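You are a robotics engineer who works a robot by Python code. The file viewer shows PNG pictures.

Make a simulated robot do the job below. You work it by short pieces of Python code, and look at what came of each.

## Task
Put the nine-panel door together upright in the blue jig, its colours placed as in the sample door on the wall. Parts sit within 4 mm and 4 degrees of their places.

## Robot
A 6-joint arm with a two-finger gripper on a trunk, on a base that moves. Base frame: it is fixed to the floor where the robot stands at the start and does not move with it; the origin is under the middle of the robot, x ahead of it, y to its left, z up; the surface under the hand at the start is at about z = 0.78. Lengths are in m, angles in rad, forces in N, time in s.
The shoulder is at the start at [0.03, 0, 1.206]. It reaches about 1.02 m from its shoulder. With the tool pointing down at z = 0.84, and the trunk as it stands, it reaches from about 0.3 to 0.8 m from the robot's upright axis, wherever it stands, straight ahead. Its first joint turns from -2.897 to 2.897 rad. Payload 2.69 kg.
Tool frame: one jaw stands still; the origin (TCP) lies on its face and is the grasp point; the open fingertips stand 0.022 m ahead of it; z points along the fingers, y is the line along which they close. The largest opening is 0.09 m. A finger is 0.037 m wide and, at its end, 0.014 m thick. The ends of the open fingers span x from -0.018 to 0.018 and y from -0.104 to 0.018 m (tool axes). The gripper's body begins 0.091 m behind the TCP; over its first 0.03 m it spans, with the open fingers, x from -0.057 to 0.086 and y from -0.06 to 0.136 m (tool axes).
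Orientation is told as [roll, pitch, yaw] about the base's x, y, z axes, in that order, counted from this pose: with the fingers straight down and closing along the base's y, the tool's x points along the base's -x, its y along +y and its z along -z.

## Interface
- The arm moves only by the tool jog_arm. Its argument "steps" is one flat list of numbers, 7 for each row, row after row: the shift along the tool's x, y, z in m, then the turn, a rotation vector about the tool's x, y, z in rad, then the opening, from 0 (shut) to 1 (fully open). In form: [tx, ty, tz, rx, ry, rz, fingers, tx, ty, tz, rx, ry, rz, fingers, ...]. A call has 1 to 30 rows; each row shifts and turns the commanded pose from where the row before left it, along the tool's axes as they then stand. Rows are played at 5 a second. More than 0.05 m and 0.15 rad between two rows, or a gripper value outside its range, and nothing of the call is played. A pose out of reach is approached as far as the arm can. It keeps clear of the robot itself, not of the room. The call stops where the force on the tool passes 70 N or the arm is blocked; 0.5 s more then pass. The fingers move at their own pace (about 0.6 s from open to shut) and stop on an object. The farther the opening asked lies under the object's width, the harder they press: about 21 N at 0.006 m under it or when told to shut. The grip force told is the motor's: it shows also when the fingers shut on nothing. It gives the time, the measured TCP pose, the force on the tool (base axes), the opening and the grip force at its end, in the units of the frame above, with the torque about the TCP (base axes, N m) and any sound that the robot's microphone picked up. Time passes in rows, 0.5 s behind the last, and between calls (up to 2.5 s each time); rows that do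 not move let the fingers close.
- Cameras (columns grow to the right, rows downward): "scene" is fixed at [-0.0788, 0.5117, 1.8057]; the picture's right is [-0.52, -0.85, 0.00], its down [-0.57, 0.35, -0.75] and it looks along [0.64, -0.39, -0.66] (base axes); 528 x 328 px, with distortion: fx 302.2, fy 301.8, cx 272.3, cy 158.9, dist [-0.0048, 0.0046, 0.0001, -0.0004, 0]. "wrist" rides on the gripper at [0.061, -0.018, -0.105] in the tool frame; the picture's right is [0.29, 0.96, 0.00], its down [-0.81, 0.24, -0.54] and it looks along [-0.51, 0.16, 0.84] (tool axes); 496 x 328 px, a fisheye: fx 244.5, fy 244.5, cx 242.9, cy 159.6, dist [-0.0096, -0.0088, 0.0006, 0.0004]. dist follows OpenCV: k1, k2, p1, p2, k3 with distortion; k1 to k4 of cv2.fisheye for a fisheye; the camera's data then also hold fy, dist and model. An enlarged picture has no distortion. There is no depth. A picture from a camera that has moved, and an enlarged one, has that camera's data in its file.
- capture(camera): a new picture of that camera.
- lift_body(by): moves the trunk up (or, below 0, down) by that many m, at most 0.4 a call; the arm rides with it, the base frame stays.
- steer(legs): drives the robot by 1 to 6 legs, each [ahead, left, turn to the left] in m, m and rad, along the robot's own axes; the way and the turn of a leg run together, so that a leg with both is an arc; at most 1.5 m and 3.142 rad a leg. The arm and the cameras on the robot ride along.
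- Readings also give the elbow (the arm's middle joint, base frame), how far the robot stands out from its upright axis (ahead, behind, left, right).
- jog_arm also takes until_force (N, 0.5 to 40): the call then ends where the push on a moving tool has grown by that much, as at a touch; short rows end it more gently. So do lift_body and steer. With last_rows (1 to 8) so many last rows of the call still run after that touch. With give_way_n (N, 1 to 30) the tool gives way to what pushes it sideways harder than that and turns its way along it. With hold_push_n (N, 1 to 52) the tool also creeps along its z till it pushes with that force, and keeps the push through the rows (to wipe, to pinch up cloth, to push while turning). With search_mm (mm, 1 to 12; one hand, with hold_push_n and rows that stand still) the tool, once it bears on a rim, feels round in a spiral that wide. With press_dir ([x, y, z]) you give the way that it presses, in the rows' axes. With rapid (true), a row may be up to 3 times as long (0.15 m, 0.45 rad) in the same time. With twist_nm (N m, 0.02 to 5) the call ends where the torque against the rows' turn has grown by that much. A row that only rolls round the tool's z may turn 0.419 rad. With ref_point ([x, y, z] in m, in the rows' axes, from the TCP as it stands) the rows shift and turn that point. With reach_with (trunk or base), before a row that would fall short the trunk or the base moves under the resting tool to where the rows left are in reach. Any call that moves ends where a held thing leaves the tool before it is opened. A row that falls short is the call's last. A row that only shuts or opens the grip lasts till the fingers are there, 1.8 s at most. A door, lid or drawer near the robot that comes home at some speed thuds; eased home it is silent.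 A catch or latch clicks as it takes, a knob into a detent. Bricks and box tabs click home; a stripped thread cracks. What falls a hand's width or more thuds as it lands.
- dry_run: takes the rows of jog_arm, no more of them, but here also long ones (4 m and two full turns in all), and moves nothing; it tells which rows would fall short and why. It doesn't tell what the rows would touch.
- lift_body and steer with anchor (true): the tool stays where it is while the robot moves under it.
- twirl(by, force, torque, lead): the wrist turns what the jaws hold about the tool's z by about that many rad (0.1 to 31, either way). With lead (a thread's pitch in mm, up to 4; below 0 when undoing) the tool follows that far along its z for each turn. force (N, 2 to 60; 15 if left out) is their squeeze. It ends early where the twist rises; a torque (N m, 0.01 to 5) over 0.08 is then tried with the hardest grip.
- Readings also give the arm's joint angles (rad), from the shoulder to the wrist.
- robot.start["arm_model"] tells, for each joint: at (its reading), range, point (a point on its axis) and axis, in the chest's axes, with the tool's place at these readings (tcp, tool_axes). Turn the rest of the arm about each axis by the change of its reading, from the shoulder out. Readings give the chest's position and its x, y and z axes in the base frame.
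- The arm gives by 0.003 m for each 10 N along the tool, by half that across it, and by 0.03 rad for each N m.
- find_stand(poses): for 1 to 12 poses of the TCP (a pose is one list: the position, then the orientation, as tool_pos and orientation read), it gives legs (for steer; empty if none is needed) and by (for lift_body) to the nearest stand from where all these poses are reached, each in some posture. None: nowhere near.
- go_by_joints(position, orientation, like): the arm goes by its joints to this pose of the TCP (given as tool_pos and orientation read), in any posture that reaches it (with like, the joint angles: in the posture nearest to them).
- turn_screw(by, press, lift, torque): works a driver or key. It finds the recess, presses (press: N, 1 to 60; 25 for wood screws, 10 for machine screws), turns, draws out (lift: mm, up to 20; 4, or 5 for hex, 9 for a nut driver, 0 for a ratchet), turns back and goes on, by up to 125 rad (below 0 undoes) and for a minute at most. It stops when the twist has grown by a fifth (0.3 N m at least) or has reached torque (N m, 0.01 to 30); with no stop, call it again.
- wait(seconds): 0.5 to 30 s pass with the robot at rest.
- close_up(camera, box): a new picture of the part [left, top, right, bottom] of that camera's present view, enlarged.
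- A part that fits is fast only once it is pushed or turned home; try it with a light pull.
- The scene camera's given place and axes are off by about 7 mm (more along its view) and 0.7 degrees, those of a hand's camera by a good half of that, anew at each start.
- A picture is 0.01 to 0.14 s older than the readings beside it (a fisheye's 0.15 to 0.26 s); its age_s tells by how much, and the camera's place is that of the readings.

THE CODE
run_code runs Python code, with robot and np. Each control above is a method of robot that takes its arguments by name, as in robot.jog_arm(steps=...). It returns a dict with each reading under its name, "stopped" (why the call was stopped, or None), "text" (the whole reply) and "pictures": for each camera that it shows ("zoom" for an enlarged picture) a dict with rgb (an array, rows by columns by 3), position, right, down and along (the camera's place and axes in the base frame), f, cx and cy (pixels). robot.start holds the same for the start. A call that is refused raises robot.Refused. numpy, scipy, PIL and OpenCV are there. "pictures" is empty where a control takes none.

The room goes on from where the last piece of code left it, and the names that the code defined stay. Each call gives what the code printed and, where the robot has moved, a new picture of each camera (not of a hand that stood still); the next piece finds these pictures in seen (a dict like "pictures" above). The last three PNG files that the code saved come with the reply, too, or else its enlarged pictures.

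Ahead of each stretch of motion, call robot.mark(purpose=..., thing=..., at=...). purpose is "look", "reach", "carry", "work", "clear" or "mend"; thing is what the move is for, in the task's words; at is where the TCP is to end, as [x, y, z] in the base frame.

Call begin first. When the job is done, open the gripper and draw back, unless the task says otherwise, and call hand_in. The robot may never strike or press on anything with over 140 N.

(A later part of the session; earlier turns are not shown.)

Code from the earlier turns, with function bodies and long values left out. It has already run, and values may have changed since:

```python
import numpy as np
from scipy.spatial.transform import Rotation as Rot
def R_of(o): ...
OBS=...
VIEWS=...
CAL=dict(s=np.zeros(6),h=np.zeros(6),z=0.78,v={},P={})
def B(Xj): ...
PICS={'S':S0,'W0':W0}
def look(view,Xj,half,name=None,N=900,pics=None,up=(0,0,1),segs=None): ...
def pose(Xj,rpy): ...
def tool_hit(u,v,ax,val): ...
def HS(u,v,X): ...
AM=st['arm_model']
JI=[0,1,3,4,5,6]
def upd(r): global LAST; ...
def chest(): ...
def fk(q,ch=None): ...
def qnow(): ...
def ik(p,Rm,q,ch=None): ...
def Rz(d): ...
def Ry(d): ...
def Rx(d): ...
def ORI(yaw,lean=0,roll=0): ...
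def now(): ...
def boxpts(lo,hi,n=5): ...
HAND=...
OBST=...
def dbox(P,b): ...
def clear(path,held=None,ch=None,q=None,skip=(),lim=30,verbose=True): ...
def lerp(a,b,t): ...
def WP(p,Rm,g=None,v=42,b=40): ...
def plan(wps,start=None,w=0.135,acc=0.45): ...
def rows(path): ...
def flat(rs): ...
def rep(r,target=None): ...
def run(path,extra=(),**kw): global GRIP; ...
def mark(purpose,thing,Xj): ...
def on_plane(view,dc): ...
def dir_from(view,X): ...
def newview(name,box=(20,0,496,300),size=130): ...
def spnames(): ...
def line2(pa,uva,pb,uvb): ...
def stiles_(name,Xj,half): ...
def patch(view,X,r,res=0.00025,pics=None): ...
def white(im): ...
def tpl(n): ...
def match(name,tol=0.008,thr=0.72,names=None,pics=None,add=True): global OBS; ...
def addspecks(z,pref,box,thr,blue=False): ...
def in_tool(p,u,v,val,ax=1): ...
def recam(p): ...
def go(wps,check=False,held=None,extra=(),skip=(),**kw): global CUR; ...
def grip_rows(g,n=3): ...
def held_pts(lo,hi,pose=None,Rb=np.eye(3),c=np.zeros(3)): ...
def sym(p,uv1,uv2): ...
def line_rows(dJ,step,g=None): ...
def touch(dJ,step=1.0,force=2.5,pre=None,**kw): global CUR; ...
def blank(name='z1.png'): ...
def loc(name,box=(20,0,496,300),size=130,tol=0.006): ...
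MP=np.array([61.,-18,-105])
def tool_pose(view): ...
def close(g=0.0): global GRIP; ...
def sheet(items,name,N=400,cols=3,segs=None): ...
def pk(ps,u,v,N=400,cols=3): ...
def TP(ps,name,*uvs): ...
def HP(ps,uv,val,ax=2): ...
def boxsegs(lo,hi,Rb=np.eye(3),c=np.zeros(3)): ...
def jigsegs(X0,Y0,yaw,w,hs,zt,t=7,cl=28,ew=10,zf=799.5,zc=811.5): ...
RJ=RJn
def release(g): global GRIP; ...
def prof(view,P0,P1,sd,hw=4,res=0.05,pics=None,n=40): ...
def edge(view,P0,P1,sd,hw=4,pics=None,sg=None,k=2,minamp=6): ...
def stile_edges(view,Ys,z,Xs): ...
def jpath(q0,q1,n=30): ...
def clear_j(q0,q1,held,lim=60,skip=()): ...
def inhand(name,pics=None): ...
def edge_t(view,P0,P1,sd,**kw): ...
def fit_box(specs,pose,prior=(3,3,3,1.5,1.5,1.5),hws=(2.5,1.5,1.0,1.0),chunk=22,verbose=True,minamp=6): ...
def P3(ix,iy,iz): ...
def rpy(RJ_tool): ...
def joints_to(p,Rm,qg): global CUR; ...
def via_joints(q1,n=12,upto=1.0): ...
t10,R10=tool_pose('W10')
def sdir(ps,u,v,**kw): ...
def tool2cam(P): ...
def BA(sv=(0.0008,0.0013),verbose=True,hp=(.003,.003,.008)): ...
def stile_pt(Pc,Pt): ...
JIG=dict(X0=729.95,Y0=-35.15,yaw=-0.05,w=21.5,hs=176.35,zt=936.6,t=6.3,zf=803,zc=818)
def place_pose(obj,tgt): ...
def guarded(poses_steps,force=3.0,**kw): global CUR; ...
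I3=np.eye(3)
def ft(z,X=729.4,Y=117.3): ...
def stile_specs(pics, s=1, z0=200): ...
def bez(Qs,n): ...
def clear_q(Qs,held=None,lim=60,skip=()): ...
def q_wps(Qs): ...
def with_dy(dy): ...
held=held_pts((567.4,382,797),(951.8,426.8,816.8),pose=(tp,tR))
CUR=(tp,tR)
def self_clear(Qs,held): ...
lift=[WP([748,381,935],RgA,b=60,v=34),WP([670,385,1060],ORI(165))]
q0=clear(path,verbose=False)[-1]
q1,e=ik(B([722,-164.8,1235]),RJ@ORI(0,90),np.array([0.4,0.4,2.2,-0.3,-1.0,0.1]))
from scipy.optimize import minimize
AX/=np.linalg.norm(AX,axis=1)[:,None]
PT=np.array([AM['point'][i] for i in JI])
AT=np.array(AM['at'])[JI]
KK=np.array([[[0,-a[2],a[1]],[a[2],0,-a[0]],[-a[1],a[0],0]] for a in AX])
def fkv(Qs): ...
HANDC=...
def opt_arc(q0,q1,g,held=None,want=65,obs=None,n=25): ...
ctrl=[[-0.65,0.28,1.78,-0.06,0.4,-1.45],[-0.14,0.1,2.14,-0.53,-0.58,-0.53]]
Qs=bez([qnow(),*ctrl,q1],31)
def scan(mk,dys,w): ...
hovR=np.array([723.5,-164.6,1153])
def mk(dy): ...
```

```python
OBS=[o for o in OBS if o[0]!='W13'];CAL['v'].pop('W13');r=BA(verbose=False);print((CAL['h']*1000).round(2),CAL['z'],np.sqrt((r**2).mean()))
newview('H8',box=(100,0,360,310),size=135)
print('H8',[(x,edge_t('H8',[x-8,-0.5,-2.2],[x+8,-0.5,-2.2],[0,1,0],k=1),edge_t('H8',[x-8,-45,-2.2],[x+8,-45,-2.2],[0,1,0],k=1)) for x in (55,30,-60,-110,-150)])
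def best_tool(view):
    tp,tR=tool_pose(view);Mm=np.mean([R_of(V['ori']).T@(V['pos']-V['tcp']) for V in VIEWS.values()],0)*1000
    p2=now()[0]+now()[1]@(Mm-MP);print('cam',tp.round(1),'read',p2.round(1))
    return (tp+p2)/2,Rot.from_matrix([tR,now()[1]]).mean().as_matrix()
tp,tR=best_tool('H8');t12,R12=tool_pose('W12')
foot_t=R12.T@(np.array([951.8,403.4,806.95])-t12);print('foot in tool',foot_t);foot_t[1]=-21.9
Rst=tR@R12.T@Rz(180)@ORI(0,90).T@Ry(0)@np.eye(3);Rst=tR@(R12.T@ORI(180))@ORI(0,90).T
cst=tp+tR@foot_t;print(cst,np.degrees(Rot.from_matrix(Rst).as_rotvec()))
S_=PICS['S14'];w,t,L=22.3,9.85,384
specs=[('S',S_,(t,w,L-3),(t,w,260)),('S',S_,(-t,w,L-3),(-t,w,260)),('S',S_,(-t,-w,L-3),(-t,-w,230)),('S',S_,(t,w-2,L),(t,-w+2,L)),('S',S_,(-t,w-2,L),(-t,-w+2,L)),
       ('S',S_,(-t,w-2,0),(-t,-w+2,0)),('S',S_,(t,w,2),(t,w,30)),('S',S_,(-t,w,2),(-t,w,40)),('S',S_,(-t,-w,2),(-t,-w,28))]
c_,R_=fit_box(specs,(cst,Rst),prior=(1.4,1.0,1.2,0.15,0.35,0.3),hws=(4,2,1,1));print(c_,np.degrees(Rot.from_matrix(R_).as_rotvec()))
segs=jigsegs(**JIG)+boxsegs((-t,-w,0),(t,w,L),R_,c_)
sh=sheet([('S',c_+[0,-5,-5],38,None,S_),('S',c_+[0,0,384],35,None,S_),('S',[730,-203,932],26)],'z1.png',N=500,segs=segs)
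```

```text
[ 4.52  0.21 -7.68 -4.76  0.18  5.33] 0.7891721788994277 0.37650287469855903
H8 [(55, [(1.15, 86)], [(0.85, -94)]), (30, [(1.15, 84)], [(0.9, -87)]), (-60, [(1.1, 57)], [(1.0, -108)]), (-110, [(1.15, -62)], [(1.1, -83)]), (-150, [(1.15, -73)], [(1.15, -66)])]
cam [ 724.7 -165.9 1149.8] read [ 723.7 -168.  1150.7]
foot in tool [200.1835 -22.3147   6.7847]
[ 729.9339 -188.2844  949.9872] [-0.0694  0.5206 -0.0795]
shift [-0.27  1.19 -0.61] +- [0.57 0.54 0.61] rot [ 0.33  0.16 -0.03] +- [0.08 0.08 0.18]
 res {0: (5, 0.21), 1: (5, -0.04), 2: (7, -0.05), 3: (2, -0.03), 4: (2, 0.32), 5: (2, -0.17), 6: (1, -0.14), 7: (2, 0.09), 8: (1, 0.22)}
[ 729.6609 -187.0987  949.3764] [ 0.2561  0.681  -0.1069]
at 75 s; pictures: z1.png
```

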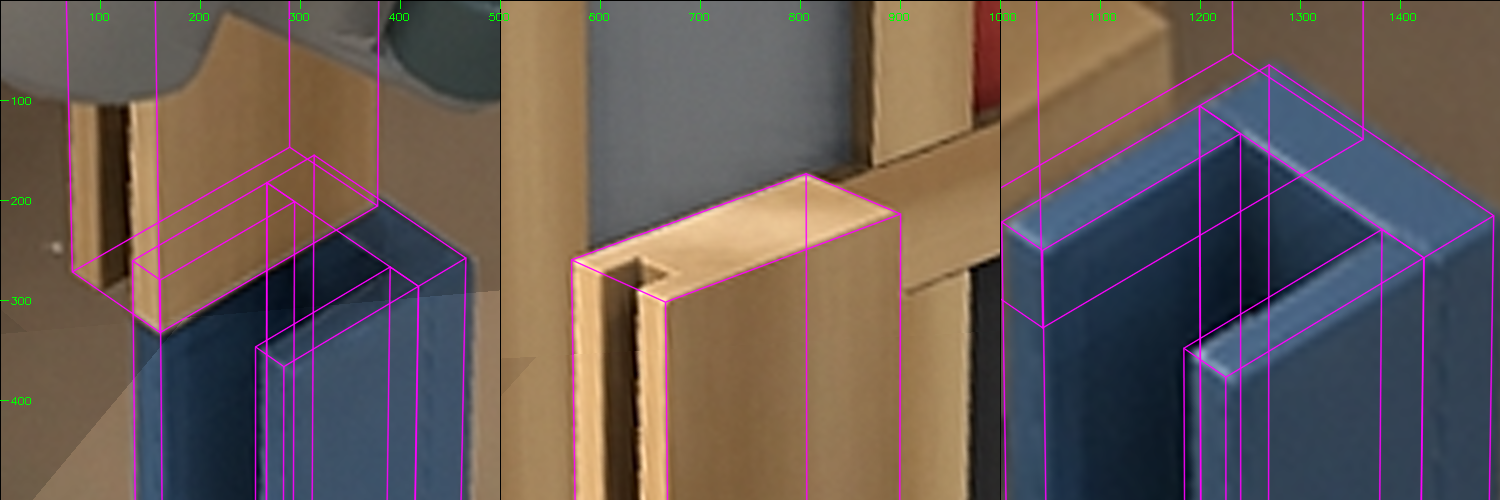

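```python
CUR=(tp,tR);obj=(c_,R_)
def ft(z,X=729.6,Y=-187.8): return place_pose(obj,(np.array([X,Y,z]),I3))
PA,PB,PC,PD=ft(941),ft(931),ft(813),ft(802)
r=guarded([(*PA,5),(*PB,1.7),(*PC,15),(*PD,1.3)],force=3.5)
print('foot z',802+CUR[0][2]-PD[0][2])
```

```text
t=80.7 p=[ 724.  -166.6 1055.6] F=[-0.2 -0.2 -3. ] T=[0.05 0.04 0.  ] open=44.5 grip=21.1 q=[ 0.38  0.9   2.17 -0.44 -1.53  0.02] err=[2.3 0.1 0.5] rot=[-0.04 -0.23  0.  ]
  STOPPED: stopped in row 14: the force on the tool changed by as much as was asked; the commanded pose now lies on the row's line, as far along as the tool got
  > joints allow a turn about the tool's z of: [2.967, -2.967]
  > stopped in row 14: the force on the tool changed by as much as was asked; the commanded pose now lies on the row's line, as far along as the tool got
foot z 854.3477797412322
at 81 s; pictures: scene, wrist
```

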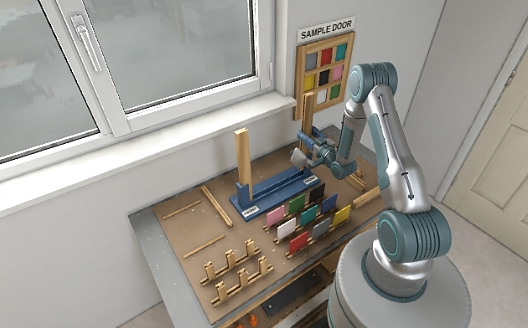

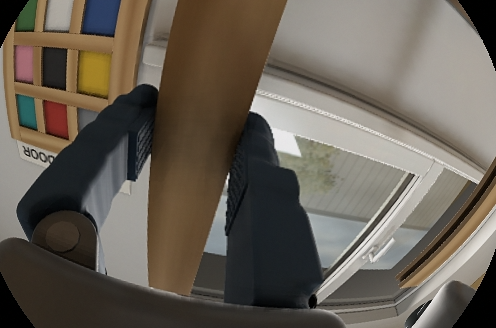

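```python
stiles_('S15',[730,-190,1040],260);S_=PICS['S15'];newview('H9',box=(150,0,400,120),size=120);tp,tR=best_tool('H9')
cst=tp+tR@(CUR[1].T@(np.array([729.6,-187.8,854.3])-CUR[0]));Rst=tR@CUR[1].T;print(cst,np.degrees(Rot.from_matrix(Rst).as_rotvec()))
specs=[('S',S_,(t,w,L-3),(t,w,260)),('S',S_,(-t,w,L-3),(-t,w,260)),('S',S_,(-t,-w,L-3),(-t,-w,230)),('S',S_,(t,w-2,L),(t,-w+2,L)),('S',S_,(-t,w-2,L),(-t,-w+2,L)),
       ('S',S_,(-t,w-2,0),(-t,w-12,0)),('S',S_,(t,w,2),(t,w,30)),('S',S_,(-t,w,2),(-t,w,40))]
c_,R_=fit_box(specs,(cst,Rst),prior=(1.4,1.0,1.0,0.15,0.35,0.3),hws=(3,2,1,1));print(c_,np.degrees(Rot.from_matrix(R_).as_rotvec()))
segs=boxsegs((-t,-w,0),(t,w,L),R_,c_)
sh=sheet([('S',c_+[0,-5,5],38,None,S_),('S',c_+[0,0,384],35,None,S_),('S',[730,-195,936],38,None,S_)],'z1.png',N=500,segs=segs)
```

```text
cam [ 723.3 -164.9 1055.8] read [ 723.2 -167.1 1055.5]
[ 731.849  -187.4078  854.9446] [-0.0958 -0.2129 -0.0059]
shift [-2.95 -0.89 -0.37] +- [0.61 0.59 0.64] rot [ 0.07  0.68 -0.02] +- [0.09 0.09 0.18]
 res {0: (6, 0.12), 1: (6, -0.06), 2: (7, -0.05), 3: (2, -0.08), 4: (2, 0.19), 5: (1, -0.45), 7: (1, -0.03)}
[ 728.8998 -188.298   854.5761] [-0.0258  0.4688 -0.0264]
at 81 s; pictures: z1.png
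```

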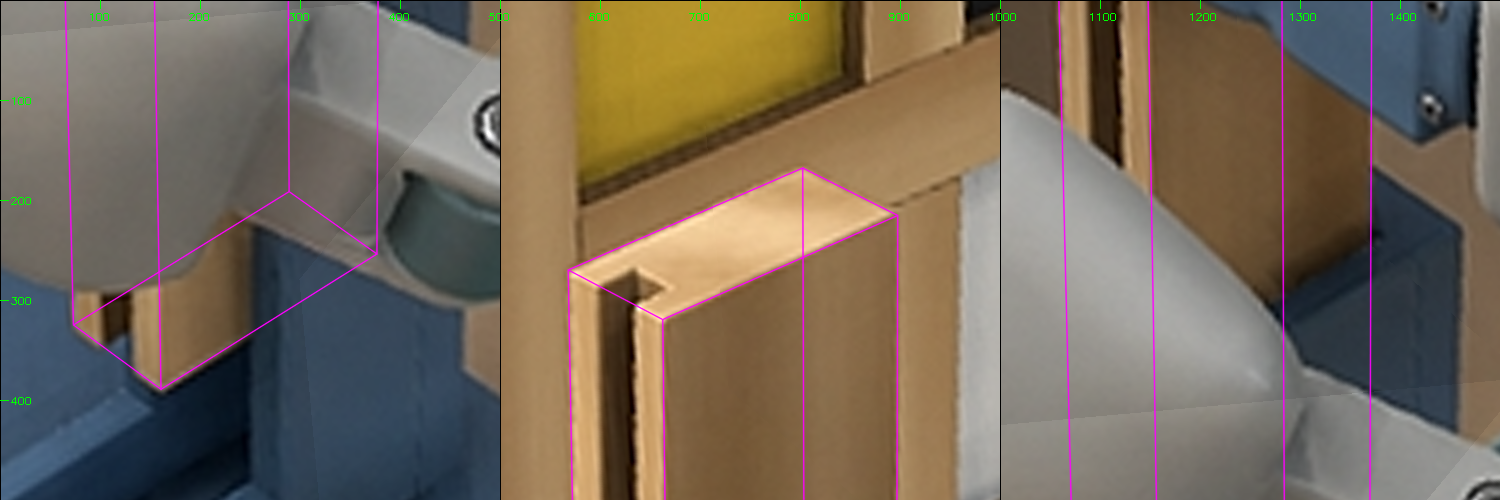

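```python
CUR=(tp,tR);obj=(c_,R_)
def ft(z,X=729.3,Y=-188.2): return place_pose(obj,(np.array([X,Y,z]),I3))
PA,PC,PD=ft(850),ft(812),ft(802)
r=guarded([(*PA,3),(*PC,10),(*PD,1.3)],force=4.5)
zf=802+CUR[0][2]-PD[0][2];print('foot z',zf)
```

```text
t=84.3 p=[ 721.6 -167.1 1009.2] F=[-0.5  1.7 -1.7] T=[ 0.2   0.02 -0.01] open=44.5 grip=21.6 q=[ 0.38  1.03  2.12 -0.44 -1.59 -0.  ] err=[-0.4 -1.1 -0. ] rot=[ 0.11  0.21 -0.02]
  STOPPED: stopped in row 12: the force on the tool changed by as much as was asked; the commanded pose now lies on the row's line, as far along as the tool got
  > joints allow a turn about the tool's z of: [2.967, -2.967]
  > stopped in row 12: the force on the tool changed by as much as was asked; the commanded pose now lies on the row's line, as far along as the tool got
foot z 808.2193260850829
at 84 s; pictures: scene, wrist
```

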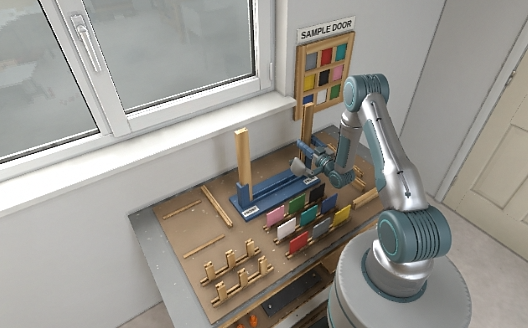

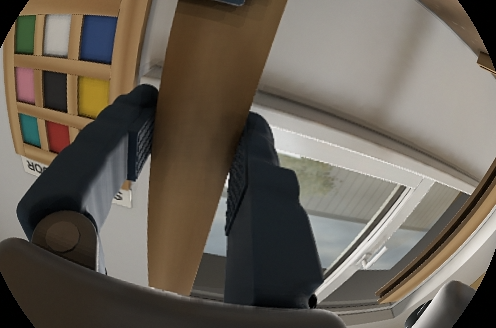

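```python
p0,R0_=CUR
mark('work','right stile',p0+[0,-2,0])
pr=now()[0]
rs=line_rows([0,-0.3,1.6],2)+line_rows([0,-4.2,0],0.7)+line_rows([0,0.3,-1.9],1.0)
r=upd(robot.jog_arm(steps=flat(rs),until_force=3.0,last_rows=2));CUR=(p0+[0,(now()[0]-pr)[1],-0.3],R0_);rep(r,CUR);print(now()[0]-pr)
stiles_('S16',[730,-190,1000],260);S_=PICS['S16']
c_,R_=fit_box([('S',S_,(t,w,L-3),(t,w,260)),('S',S_,(-t,w,L-3),(-t,w,260)),('S',S_,(-t,-w,L-3),(-t,-w,230)),('S',S_,(t,w-2,L),(t,-w+2,L)),('S',S_,(-t,w-2,L),(-t,-w+2,L))],(np.array([729.4,-189.5,808]),I3),prior=(0.6,1.5,0.4,0.15,0.3,0.3),hws=(3,2,1,1));print(c_,np.degrees(Rot.from_matrix(R_).as_rotvec()))
sh=sheet([('S',c_+[0,-5,25],38,None,S_),('S',c_+[0,0,384],35,None,S_),('S',[730,-200,936],38,None,S_)],'z1.png',N=500,segs=boxsegs((-t,-w,0),(t,w,L),R_,c_))
```

```text
t=86.4 p=[ 721.6 -166.9 1009.2] F=[ 0.2 -0.3 -3. ] T=[ 0.1   0.06 -0.03] open=44.5 grip=20.4 q=[ 0.38  1.03  2.12 -0.44 -1.59 -0.  ] err=[-0.4 -1.1  0.3] rot=[ 0.04  0.16 -0.07]
  > joints allow a turn about the tool's z of: [2.967, -2.967]
  > a touch in row 5; it went on from row 9
[0.0123 0.1996 0.    ]
shift [ 0.13  0.51 -0.07] +- [0.52 0.58 0.36] rot [-0.03  0.2   0.02] +- [0.1  0.1  0.17]
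 res {0: (5, 0.3), 1: (6, -0.05), 2: (7, -0.05), 3: (2, -0.11), 4: (2, 0.11)}
[ 729.5285 -188.9919  807.9281] [-0.0293  0.2017  0.0202]
at 86 s; pictures: scene, wrist, z1.png
```

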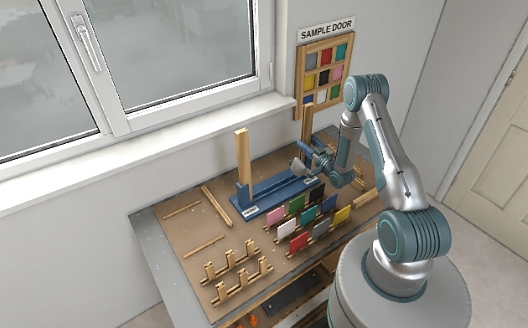

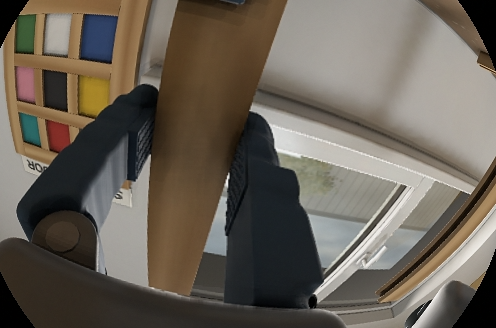

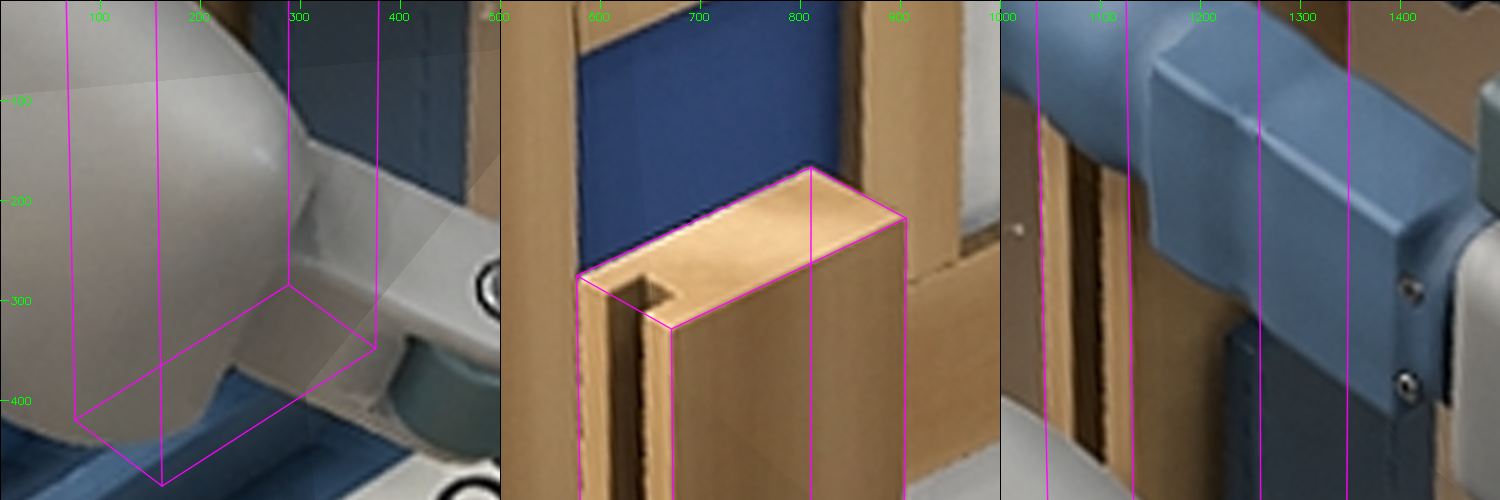

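```python
mark('clear','right stile',CUR[0]+[-60,3,20])
r=release(0.66)
zb=CAL['z']*1000
OBST['stileR']=((719,-212,807),(741,-166,1193));OBST['botrail']=((493,-376,789),(772,-352,834));OBST['midR']=((560,-440,789),(845,-410,818))
for X in (530,630,730): print('bot',X,[edge('W0',[X-10,Y,zb+44.3],[X+10,Y,zb+44.3],[0,1,0],k=2,hw=3) for Y in (-354,-373.7)])
for X in (600,700,800): print('mid',X,[edge('W0',[X-10,Y,zb+28],[X+10,Y,zb+28],[0,1,0],k=3,hw=8) for Y in (-416,-436)])
sh=sheet([('W0',[503,-364,833],25,(1,0,0)),('W0',[765,-364,833],25,(1,0,0)),('W1',[765,-364,833],25,(1,0,0)),('W0',[572,-426,817],25,(1,0,0)),('W0',[833,-430,817],25,(1,0,0)),('W1',[833,-430,817],25,(1,0,0))],'z1.png')
```

```text
t=87.2 p=[ 721.6 -165.9 1008.8] F=[-0.4  0.   1.3] T=[ 0.03 -0.    0.01] open=59.8 grip=0.0 q=[ 0.38  1.03  2.12 -0.45 -1.59 -0.  ] err=[-0.3 -0.1 -0.1] rot=[0.11 0.32 0.56]
  > mean force: [-0.18, 0.3, -0.15]
  > joints allow a turn about the tool's z of: [2.967, -2.967]
bot 530 [[(-2.5, -7), (-1.95, 45)], []]
bot 630 [[(-2.45, 42), (2.85, 6)], []]
bot 730 [[(-2.85, 30), (2.4, 7)], [(2.75, -6)]]
mid 600 [[(-6.25, 9), (-5.05, 10), (-0.15, -7)], [(0.2, 8), (6.45, -9), (7.7, -10)]]
mid 700 [[], [(-4.6, -9), (-3.25, -9), (3.95, 10)]]
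mid 800 [[], [(-7.45, 11), (-1.95, -6), (-0.85, -6)]]
at 87 s; pictures: scene, wrist, z1.png
```

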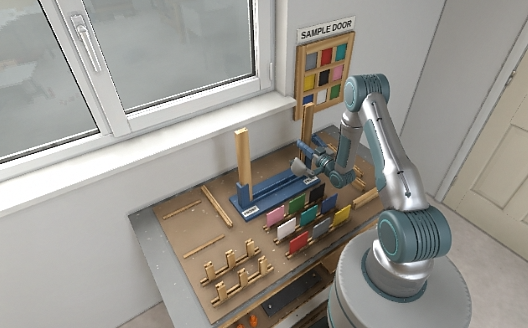

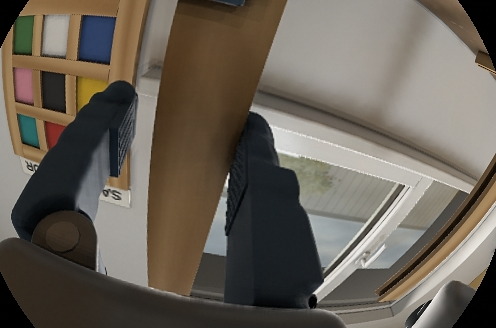

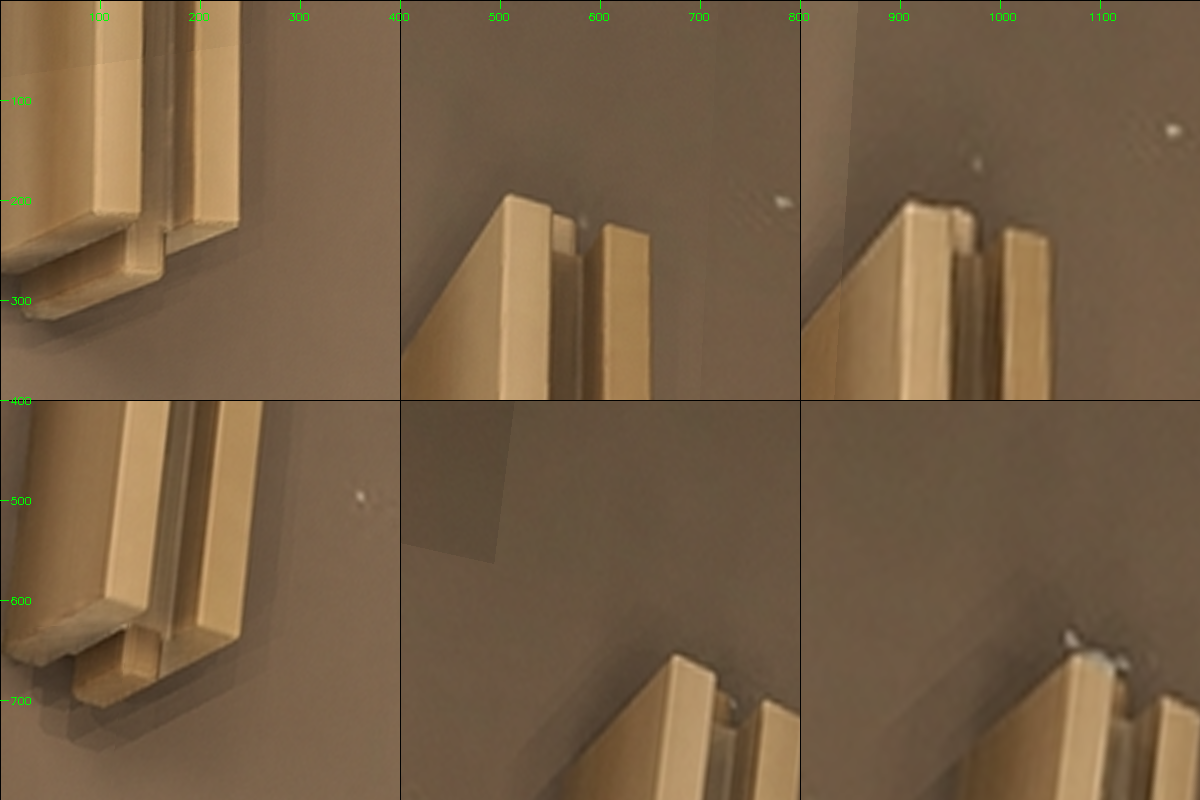

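```python
print([HP(sh,uv,zb+44.5) for uv in [(95,212),(240,222),(505,194),(650,236)]]);print([HP(sh,uv,zb+28) for uv in [(105,598),(241,636),(672,654)]])
p0,R0_=CUR
gp=np.array([632,-351.3,819.]);Rg=ORI(0)
back=[WP(p0+[-8,2.5,0],R0_,v=15,b=5),WP(p0+[-60,0,20],R0_,b=30)]
q0=clear(plan(back,start=CUR),verbose=False)[-1]
q1,e=ik(B(gp+[0,4,110]),RJ@Rg,np.array([0.6,1.0,1.4,0,0.7,-0.6]));print(q0,q1)
Qs=opt_arc(q0,q1,[q0+(q1-q0)*0.33+[0.1,-0.2,0.2,0,0,0],q0+(q1-q0)*0.66+[0.1,-0.2,0.1,0,0,0]],None,want=50,obs=['stileR','postR','panels','toprail','botrail'])
clear_q(Qs,None,lim=70);print(np.c_[fkv(Qs)[0],Qs][::5].round(2))
def mk(dy):
    w_=q_wps(Qs[3:-1:3])
    for x in w_: x['R']=Rz(dy)@x['R']
    w_[3]['g']=0.66;w_[6]['g']=0.36
    return back+w_+[WP(gp+[0,4,55],Rg,v=28)]
ok=scan(mk,[-1.6,-1.2,-0.8,-0.4,0,0.4,0.8,1.2,1.6],0.135)
```

```text
[array([ 500.2, -349.6,  833.7]), array([ 500.4, -369.3,  833.7]), array([ 760.7, -351. ,  833.7]), array([ 760.8, -370.6,  833.7])]
[array([ 569.8, -412.4,  817.2]), array([ 568.1, -432. ,  817.2]), array([ 828.6, -440.5,  817.2])]
[ 0.4472  0.9754  2.2794 -0.5163 -1.6882 -0.059 ] [ 0.5372  0.9243  1.4853  0.0002  0.7315 -0.5993]
cost 6.087987558428342 [[ 0.57  0.72  2.54 -0.42 -1.15 -0.11]
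 [ 0.39  0.62  2.09 -0.19 -0.08 -0.29]]
{('cam', 'panels'): (58, 0), ('fing', 'stileR'): (33, 0), ('fing', 'postR'): (57, 13), ('pod', 'panels'): (61, 16), ('fing', 'panels'): (64, 14), ('body', 'stileR'): (58, 25), ('pod', 'stileR'): (45, 30), ('wrist', 'stileR'): (68, 27)}
[[ 661.98 -165.74 1028.99    0.45    0.98    2.28   -0.52   -1.69   -0.06]
 [ 637.9  -191.97 1002.53    0.49    0.86    2.35   -0.46   -1.38   -0.09]
 [ 626.62 -222.29  971.56    0.49    0.78    2.33   -0.38   -1.     -0.15]
 [ 624.35 -258.06  947.69    0.48    0.74    2.21   -0.29   -0.58   -0.23]
 [ 628.09 -292.14  936.47    0.47    0.74    2.02   -0.2    -0.13   -0.33]
 [ 633.4  -319.9   934.02    0.49    0.8     1.77   -0.1     0.31   -0.46]
 [ 632.   -347.29  929.      0.54    0.92    1.49    0.      0.73   -0.6 ]]
rows 16 ok [-1.6, -1.2, -0.8, -0.4, 0, 0.4]
at 87 s; pictures: scene, wrist
```

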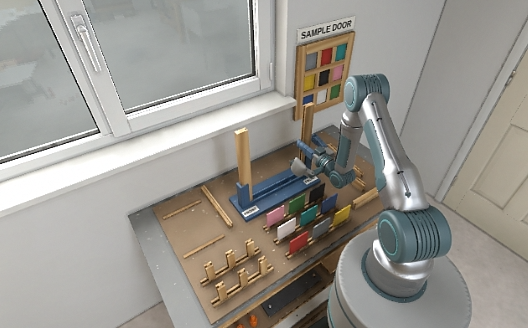

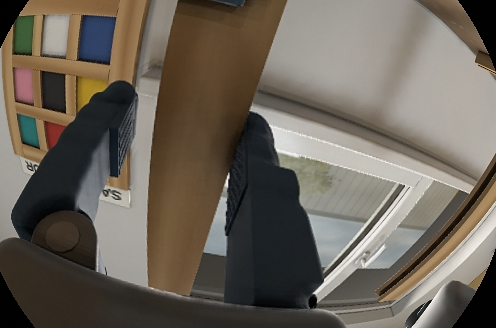

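```python
gp=np.array([630.5,-350.3,832.5]);Rg=ORI(-0.3)
def mk(dy):
    w_=q_wps(Qs[3:-1:3])
    for x in w_: x['R']=Rz(dy)@x['R']
    w_[3]['g']=0.66;w_[6]['g']=0.36
    return back+w_+[WP(gp+[0,4,45],Rg,v=24)]
ok=scan(mk,[-0.6],0.135)
mark('reach','bottom rail',gp)
r=go(mk(-0.6))
tp,tR=loc('W14')
for X in (570,600,690,740): print('bot',X,[edge('W14',[X-10,Y-(X-630)*0.005,zb+44.5],[X+10,Y-(X-630)*0.005,zb+44.5],[0,1,0],k=2,hw=3) for Y in (-350.3,-370)])
a=look('W14',[660,-360,833],100,'z1.png',up=(1,0,0))
```

```text
rows 17 ok [-0.6] 
t=91.2 p=[ 630.9 -345.9  875.6] F=[ 0.7 -0.1 -0.4] T=[-0.02  0.03 -0.01] open=32.2 grip=0.0 q=[ 0.54  1.    1.48  0.01  0.65 -0.6 ] err=[ 0.4  0.4 -1.9] rot=[ 0.11 -0.29  0.14]
  > joints allow a turn about the tool's z of: [3.491, -2.269]
W14 cand 17 matched 16 mean off [ 0.11 -0.12]
W14 cand 18 matched 17 mean off [ 0.01 -0.  ]
hand [ 4.44  0.23 -7.69 -4.56  0.21  5.64] z 789.14 rms 0.36
vision [ 632.1 -346.3  876.7] minus CUR [ 1.6  0.  -0.8] [ 0.18 -0.09  0.11] e [-0.1 -0.4  0.1  1.2  0.7 -0.8]
bot 570 [[(0.35, -58), (0.75, 6)], [(0.15, 47), (0.6, 34)]]
bot 600 [[(0.3, -45)], [(0.1, 41), (0.6, 33)]]
bot 690 [[(-0.45, 8), (0.2, -41)], [(-0.0, 32), (0.55, 44)]]
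bot 740 [[(-0.5, 15), (0.1, -54)], [(-0.1, -13), (0.5, 36)]]
at 91 s; pictures: scene, wrist, z1.png
```

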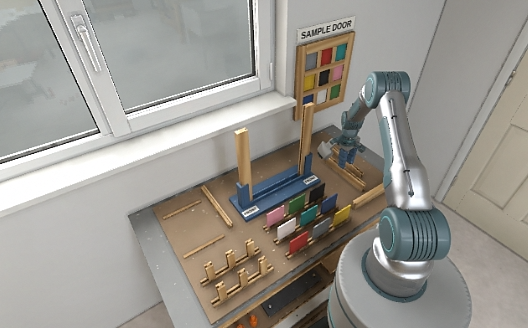

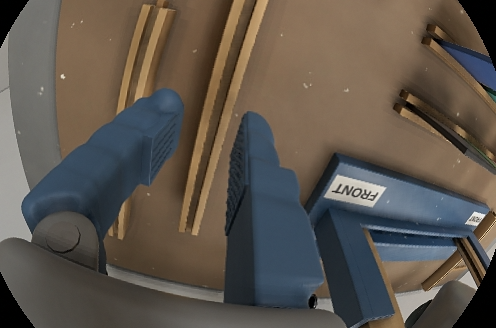

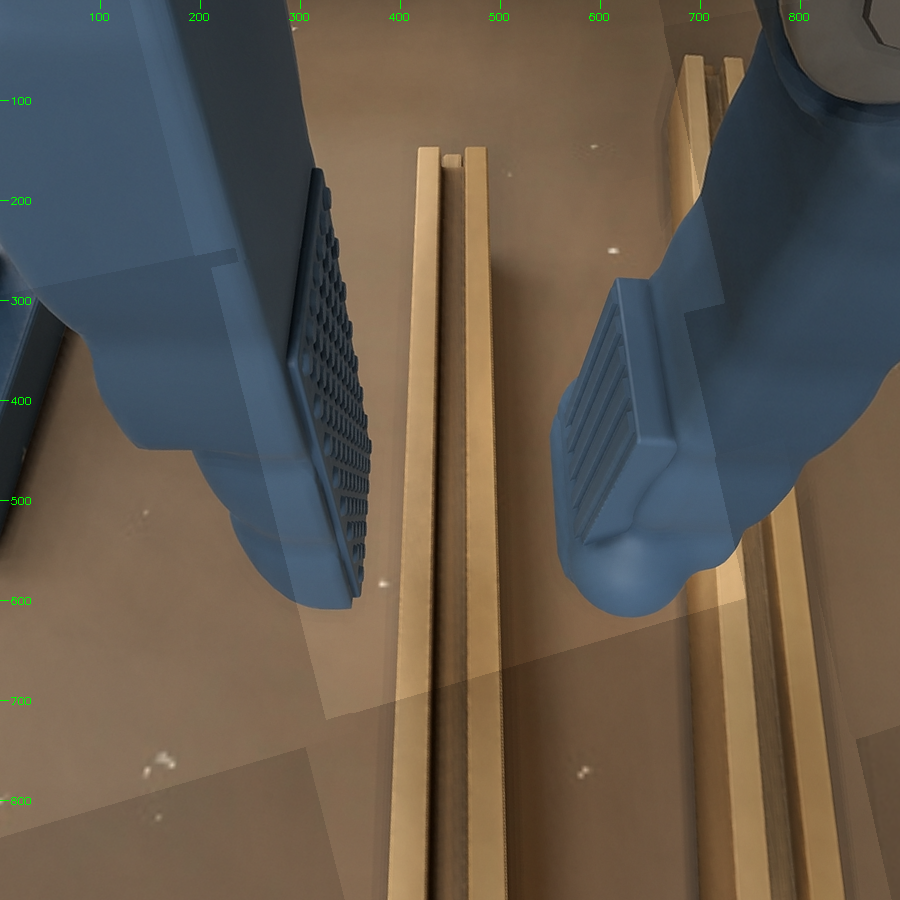

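```python
CUR=tool_pose('W14');gp=np.array([630.5,-349.9,832.5]);Rg=ORI(-0.37)
r=go([WP(gp+[0,1.8,20],Rg,v=22,b=8),WP(gp,Rg,v=8)])
if r['wrist_force'][2]<2: r=close()
tp,tR=loc('W15')
for X in (580,600,690,740): print('bot',X,[edge('W15',[X-10,Y-(X-630)*0.0065,zb+44.5],[X+10,Y-(X-630)*0.0065,zb+44.5],[0,1,0],k=2,hw=2) for Y in (-350.05,-356.3,-363.5,-369.8)])
print('far end',edge('W15',[760.7,-352,833.7],[760.7,-355.5,833.7],[1,0,0],sg=0.3),edge('W15',[760.7,-365.5,833.7],[760.7,-369.5,833.7],[1,0,0],sg=0.3))
t8,R8=tool_pose('H8');t2,R2=tool_pose('H2')
sh=sheet([('H4',[945,100,1050],60),('S',[945,100,1060],60,None,PICS['S11']),('H9',[945,-220,1050],60),('S',t8+R8@[0,140,-120],65,None,PICS['S14']),('S',t2+R2@[0,140,-120],65,None,PICS['S11']),('S',t10+R10@[0,140,-120],65,None,PICS['S10'])],'z1.png')
```

```text
t=92.4 p=[ 630.8 -351.3  831.4] F=[ 0.6  0.5 -0.1] T=[ 0.03  0.01 -0.02] open=32.2 grip=0.1 q=[ 0.55  1.09  1.44  0.01  0.6  -0.61] err=[ 0.3 -1.4 -1.1] rot=[ 0.34 -0.12  0.04]
  > joints allow a turn about the tool's z of: [3.491, -2.269]
t=93.2 p=[ 630.9 -351.6  831.9] F=[0.2 0.8 0.4] T=[-0.02  0.05 -0.02] open=19.2 grip=20.9 q=[ 0.54  1.09  1.44 -0.    0.61 -0.6 ] err=[ 0.4 -1.7 -0.6] rot=[0.   0.29 0.15]
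  > mean force: [-0.24, 0.21, -0.01]
  > joints allow a turn about the tool's z of: [3.491, -2.269]
W15 cand 11 matched 11 mean off [-0.85 -0.35]
W15 cand 11 matched 11 mean off [ 0.14 -0.01]
hand [ 4.48  0.22 -7.65 -4.41  0.1   5.7 ] z 789.1 rms 0.45
vision [ 630.3 -350.7  833.2] minus CUR [-0.2 -0.8  0.7] [-0.06  0.35  0.15] e [ 1.1  0.2 -0.9 -0.4  0.7 -0.2]
bot 580 [[(0.1, -47)], [(-0.1, 32), (0.3, 40)], [(0.15, -40), (0.5, 6)], [(-0.05, 50), (0.4, 34)]]
bot 600 [[(0.1, -50)], [(-0.05, 33), (0.35, 41)], [(0.15, -41)], [(-0.05, 42), (0.45, 36)]]
bot 690 [[(-0.5, 9), (0.1, -42)], [(0.0, 23), (0.5, 45)], [(-0.45, 9), (0.15, -45)], [(0.0, 30), (0.6, 45)]]
bot 740 [[(-0.35, 16), (0.15, -64)], [(-0.5, 12), (0.55, 43)], [(-0.4, 13), (0.15, -44)], [(0.05, -14), (0.65, 35)]]
far end [(0.05, -71), (1.0, 8)] [(0.15, -39)]
at 93 s; pictures: scene, wrist, z1.png
```

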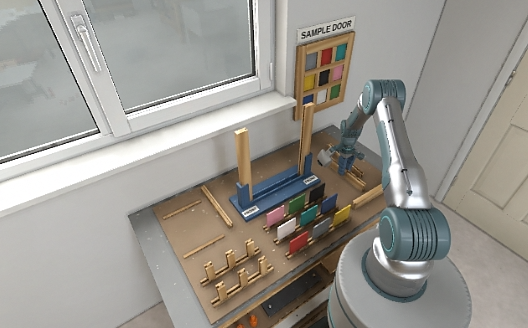

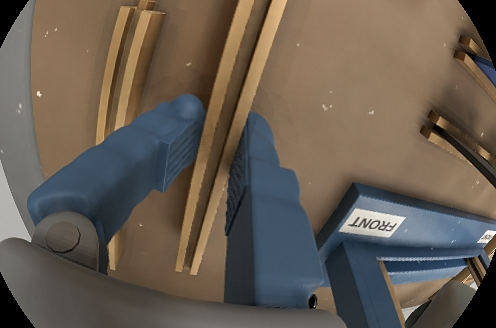

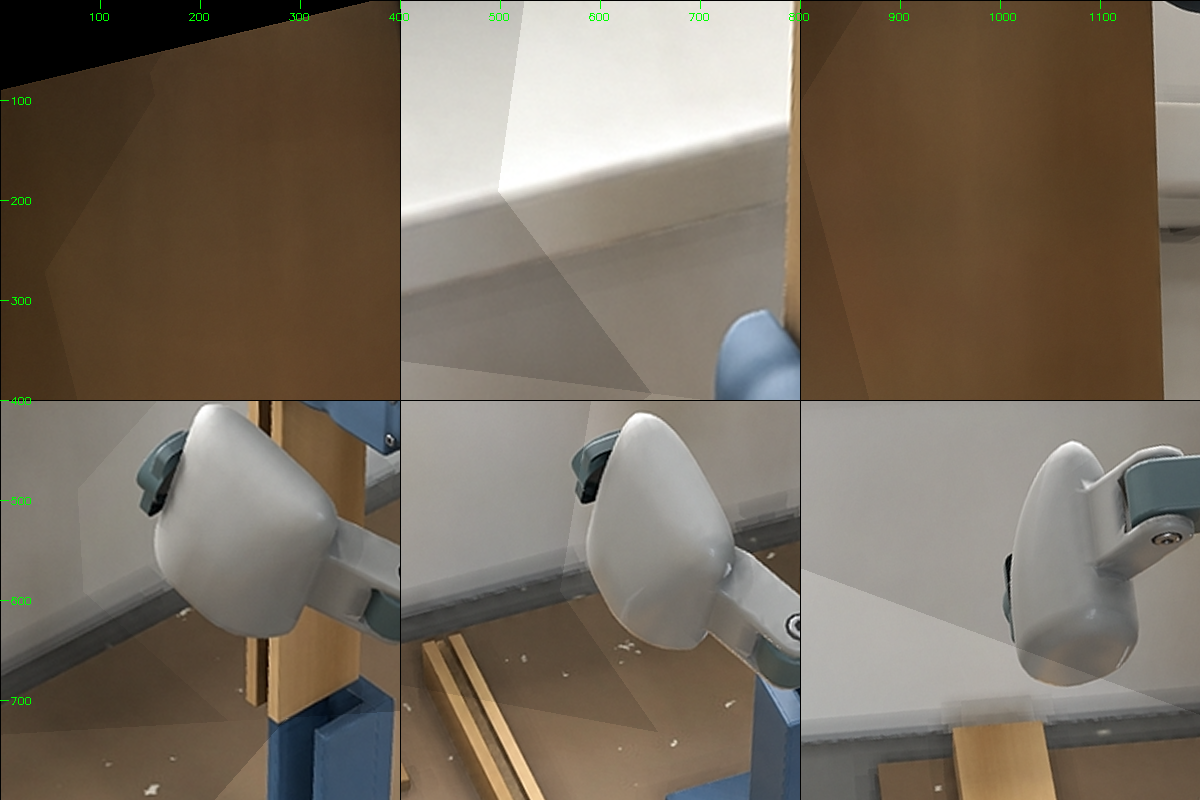

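```python
HAND['pod']=boxpts((-42,60,-185),(42,145,-85),6)
HANDC=np.concatenate([boxpts((-57,-65,-150),(86,60,-91),3),boxpts((-42,60,-185),(42,145,-85),3),boxpts((-18,-60,-90),(18,28,24),3)])
CUR=(tp,tR)
RL=260.5;RT=19.75
railR=Rz(-0.37-90);railC=np.array([630.55,-359.85,zb])   # rail frame: origin at the bottom centre, y along it, z up
INH=(tR.T@(railC-tp),tR.T@railR);print(INH)
def fit_stile(pics,side,z0=150,verbose=True,c0=None):
    w,t,L=22.3,9.87,384
    sp_=[('S',pics,(t,w,L-3),(t,w,z0)),('S',pics,(-t,w,L-3),(-t,w,z0)),('S',pics,(-t,-w,L-3),(-t,-w,z0)),('S',pics,(t,w-2,L),(t,-w+2,L)),('S',pics,(-t,w-2,L),(-t,-w+2,L))]
    c=np.array([730.1,119.3,807.6]) if side=='L' else np.array([729.6,-189.0,807.6])
    c_,R_=fit_box(sp_,(c if c0 is None else c0,I3),prior=(0.8,0.8,0.15,0.1,0.15,1.0),hws=(3,2,1,1),verbose=verbose)
    top=c_+R_@[0,0,L];print(side,'foot',c_.round(2),'top',top.round(2),'rot',np.degrees(Rot.from_matrix(R_).as_rotvec()).round(2));return c_,R_
stiles_('S17',[730,-35,1050],230);S_=PICS['S17']
SLp=fit_stile(S_,'L');SRp=fit_stile(S_,'R')
segs=boxsegs((-t,-w,0),(t,w,L),SLp[1],SLp[0])+boxsegs((-t,-w,0),(t,w,L),SRp[1],SRp[0])
sh=sheet([('S',[730,119,1191],30,None,S_),('S',[730,-189,1191],30,None,S_),('S',[730,125,936],35,None,S_),('S',[730,-195,936],35,None,S_)],'z1.png',N=450,cols=2,segs=segs)
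def rail_pts(h): 
    g=np.stack(np.meshgrid([-10,10],np.linspace(-137,137,24),np.linspace(0,h,3)),-1).reshape(-1,3);return g@INH[1].T+INH[0]
held=rail_pts(44.5)
def tool_for(c,Rm=I3):
    Rt=Rm@INH[1].T;return np.array(c,float)-Rt@INH[0],Rt
INH=(INH[0],tR.T@Rz(-0.37+90))
hov=tool_for([730,-34.8,1200]);print(hov)
wps=[WP(tp+[0,0,70],tR,b=40,v=34),WP([590,-310,1130],ORI(-35),b=90),WP([640,-120,1275],ORI(-85),b=70),WP(hov[0]+[-10,0,30],hov[1],b=20,v=32),WP(*hov,v=18)]
del OBST['botrail'];path=go(wps,check=True,held=held,skip=('bench',))
```

```text
(array([-0.5225, -9.0679, 43.995 ]), array([[ 0.0025, -1.    ,  0.006 ],
       [-1.    , -0.0026, -0.001 ],
       [ 0.001 , -0.006 , -1.    ]]))
shift [ 0.07 -1.22  0.01] +- [0.55 0.3  0.15] rot [ 0.1   0.04 -0.02] +- [0.05 0.08 0.3 ]
 res {0: (10, 0.08), 1: (4, -0.03), 2: (11, -0.06), 3: (2, -0.14), 4: (2, 0.21)}
L foot [730.17 118.08 807.61] top [ 730.46  117.4  1191.61] rot [ 0.1   0.04 -0.02]
shift [ 0.32 -0.24 -0.01] +- [0.46 0.41 0.15] rot [ 0.01  0.07 -0.01] +- [0.06 0.07 0.18]
 res {0: (10, 0.21), 1: (10, -0.07), 2: (10, -0.11), 3: (2, -0.12), 4: (2, 0.18)}
R foot [ 729.92 -189.24  807.59] top [ 730.37 -189.32 1191.59] rot [ 0.01  0.07 -0.01]
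(array([ 739.1121,  -34.5194, 1243.988 ]), array([[-0.0025,  1.    , -0.001 ],
       [ 1.    ,  0.0026,  0.006 ],
       [ 0.006 , -0.001 , -1.    ]]))
rows 20
ikerr 0.0001 qmin [ 0.    0.35  1.21 -0.01  0.62 -0.59] qmax [0.54 1.1  1.64 0.01 1.39 1.5 ] dq 0.19 {('pod', 'stileR'): (6, 8), ('held', 'stileL'): (7, 20), ('held', 'stileR'): (7, 20)}
at 93 s; pictures: z1.png
```

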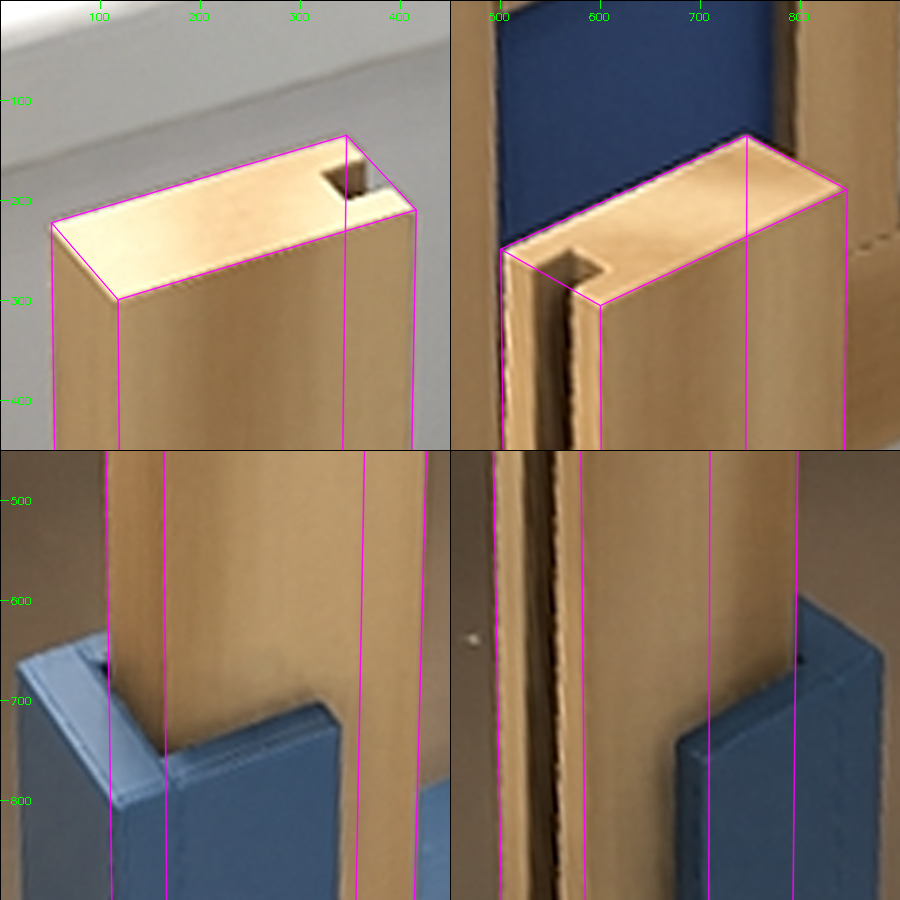

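```python
DX,DY=730.4,-35.95
hov=tool_for([DX,DY,1199.5])
wps=[WP(tp+[0,0,70],tR,b=40,v=34),WP([555,-320,1140],ORI(-28),b=90),WP([630,-130,1290],ORI(-82),b=70),WP(hov[0]+[-8,0,32],hov[1],b=20,v=32),WP(*hov,v=14)]
path=go(wps,check=True,held=held,skip=('bench',));print(robot.dry_run(steps=flat(rows(path)))['text'])
mark('carry','bottom rail',tool_for([DX,DY,807.5])[0])
r=go(wps)
stiles_('S18',[730,-35,1210],190);S_=PICS['S18'];loc('W16',box=(20,0,496,300),size=130,tol=0.008)
tp,tR=best_tool('W16')
def rail_now(tp,tR): return tp+tR@INH[0],tR@INH[1]
rc,rR=rail_now(*tool_pose('W16'));print(rc,np.degrees(Rot.from_matrix(rR).as_rotvec()))
def rail_segs(c,Rm,h,t0=0,t1=None):
    t1=h-8 if t1 is None else t1
    return boxsegs((-RT/2,-RL/2,0),(RT/2,RL/2,h),Rm,c)+boxsegs((-2.85,RL/2,t0),(2.85,RL/2+6,t1),Rm,c)+boxsegs((-2.85,-RL/2-6,t0),(2.85,-RL/2,t1),Rm,c)
sh=sheet([('S',[730,97,1208],38,None,S_),('S',[730,-168,1208],38,None,S_)],'z1.png',N=700,cols=2,segs=rail_segs(rc,rR,44.5))
sh=sheet([('S',[730,97,1208],38,None,S_),('S',[730,-168,1208],38,None,S_)],'z2.png',N=700,cols=2)
```

```text
rows 22
ikerr 0.0001 qmin [ 0.01  0.32  1.2  -0.01  0.62 -0.59] qmax [0.56 1.1  1.7  0.01 1.39 1.5 ] dq 0.19 {('held', 'stileL'): (6, 22), ('held', 'stileR'): (6, 22)}
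every row is in reach
t=98.6 p=[ 738.   -36.  1243.5] F=[-0.8  0.1 -0.8] T=[ 0.01 -0.    0.02] open=19.2 grip=21.2 q=[0.01 0.55 1.25 0.   1.33 1.5 ] err=[-1.5 -0.4  0. ] rot=[-0.06 -0.34 -0.2 ]
  > joints allow a turn about the tool's z of: [1.396, -4.363]
W16 cand 15 matched 15 mean off [-1.62  1.45]
W16 cand 16 matched 16 mean off [-0.01  0.  ]
hand [ 4.53  0.13 -7.64 -4.53  0.04  5.86] z 789.08 rms 0.45
vision [ 737.7  -34.7 1243.5] minus CUR [-1.9  0.9 -0. ] [-0.04 -0.38 -0.21] e [ 0.9 -0.4 -1.1 -1.7 -0.6 -1. ]
cam [ 737.7  -34.7 1243.5] read [ 737.5  -35.9 1244.4]
[ 728.837   -35.0133 1199.4154] [-0.0384 -0.378  -0.21  ]
at 99 s; pictures: scene, wrist, z1.png, z2.png
```

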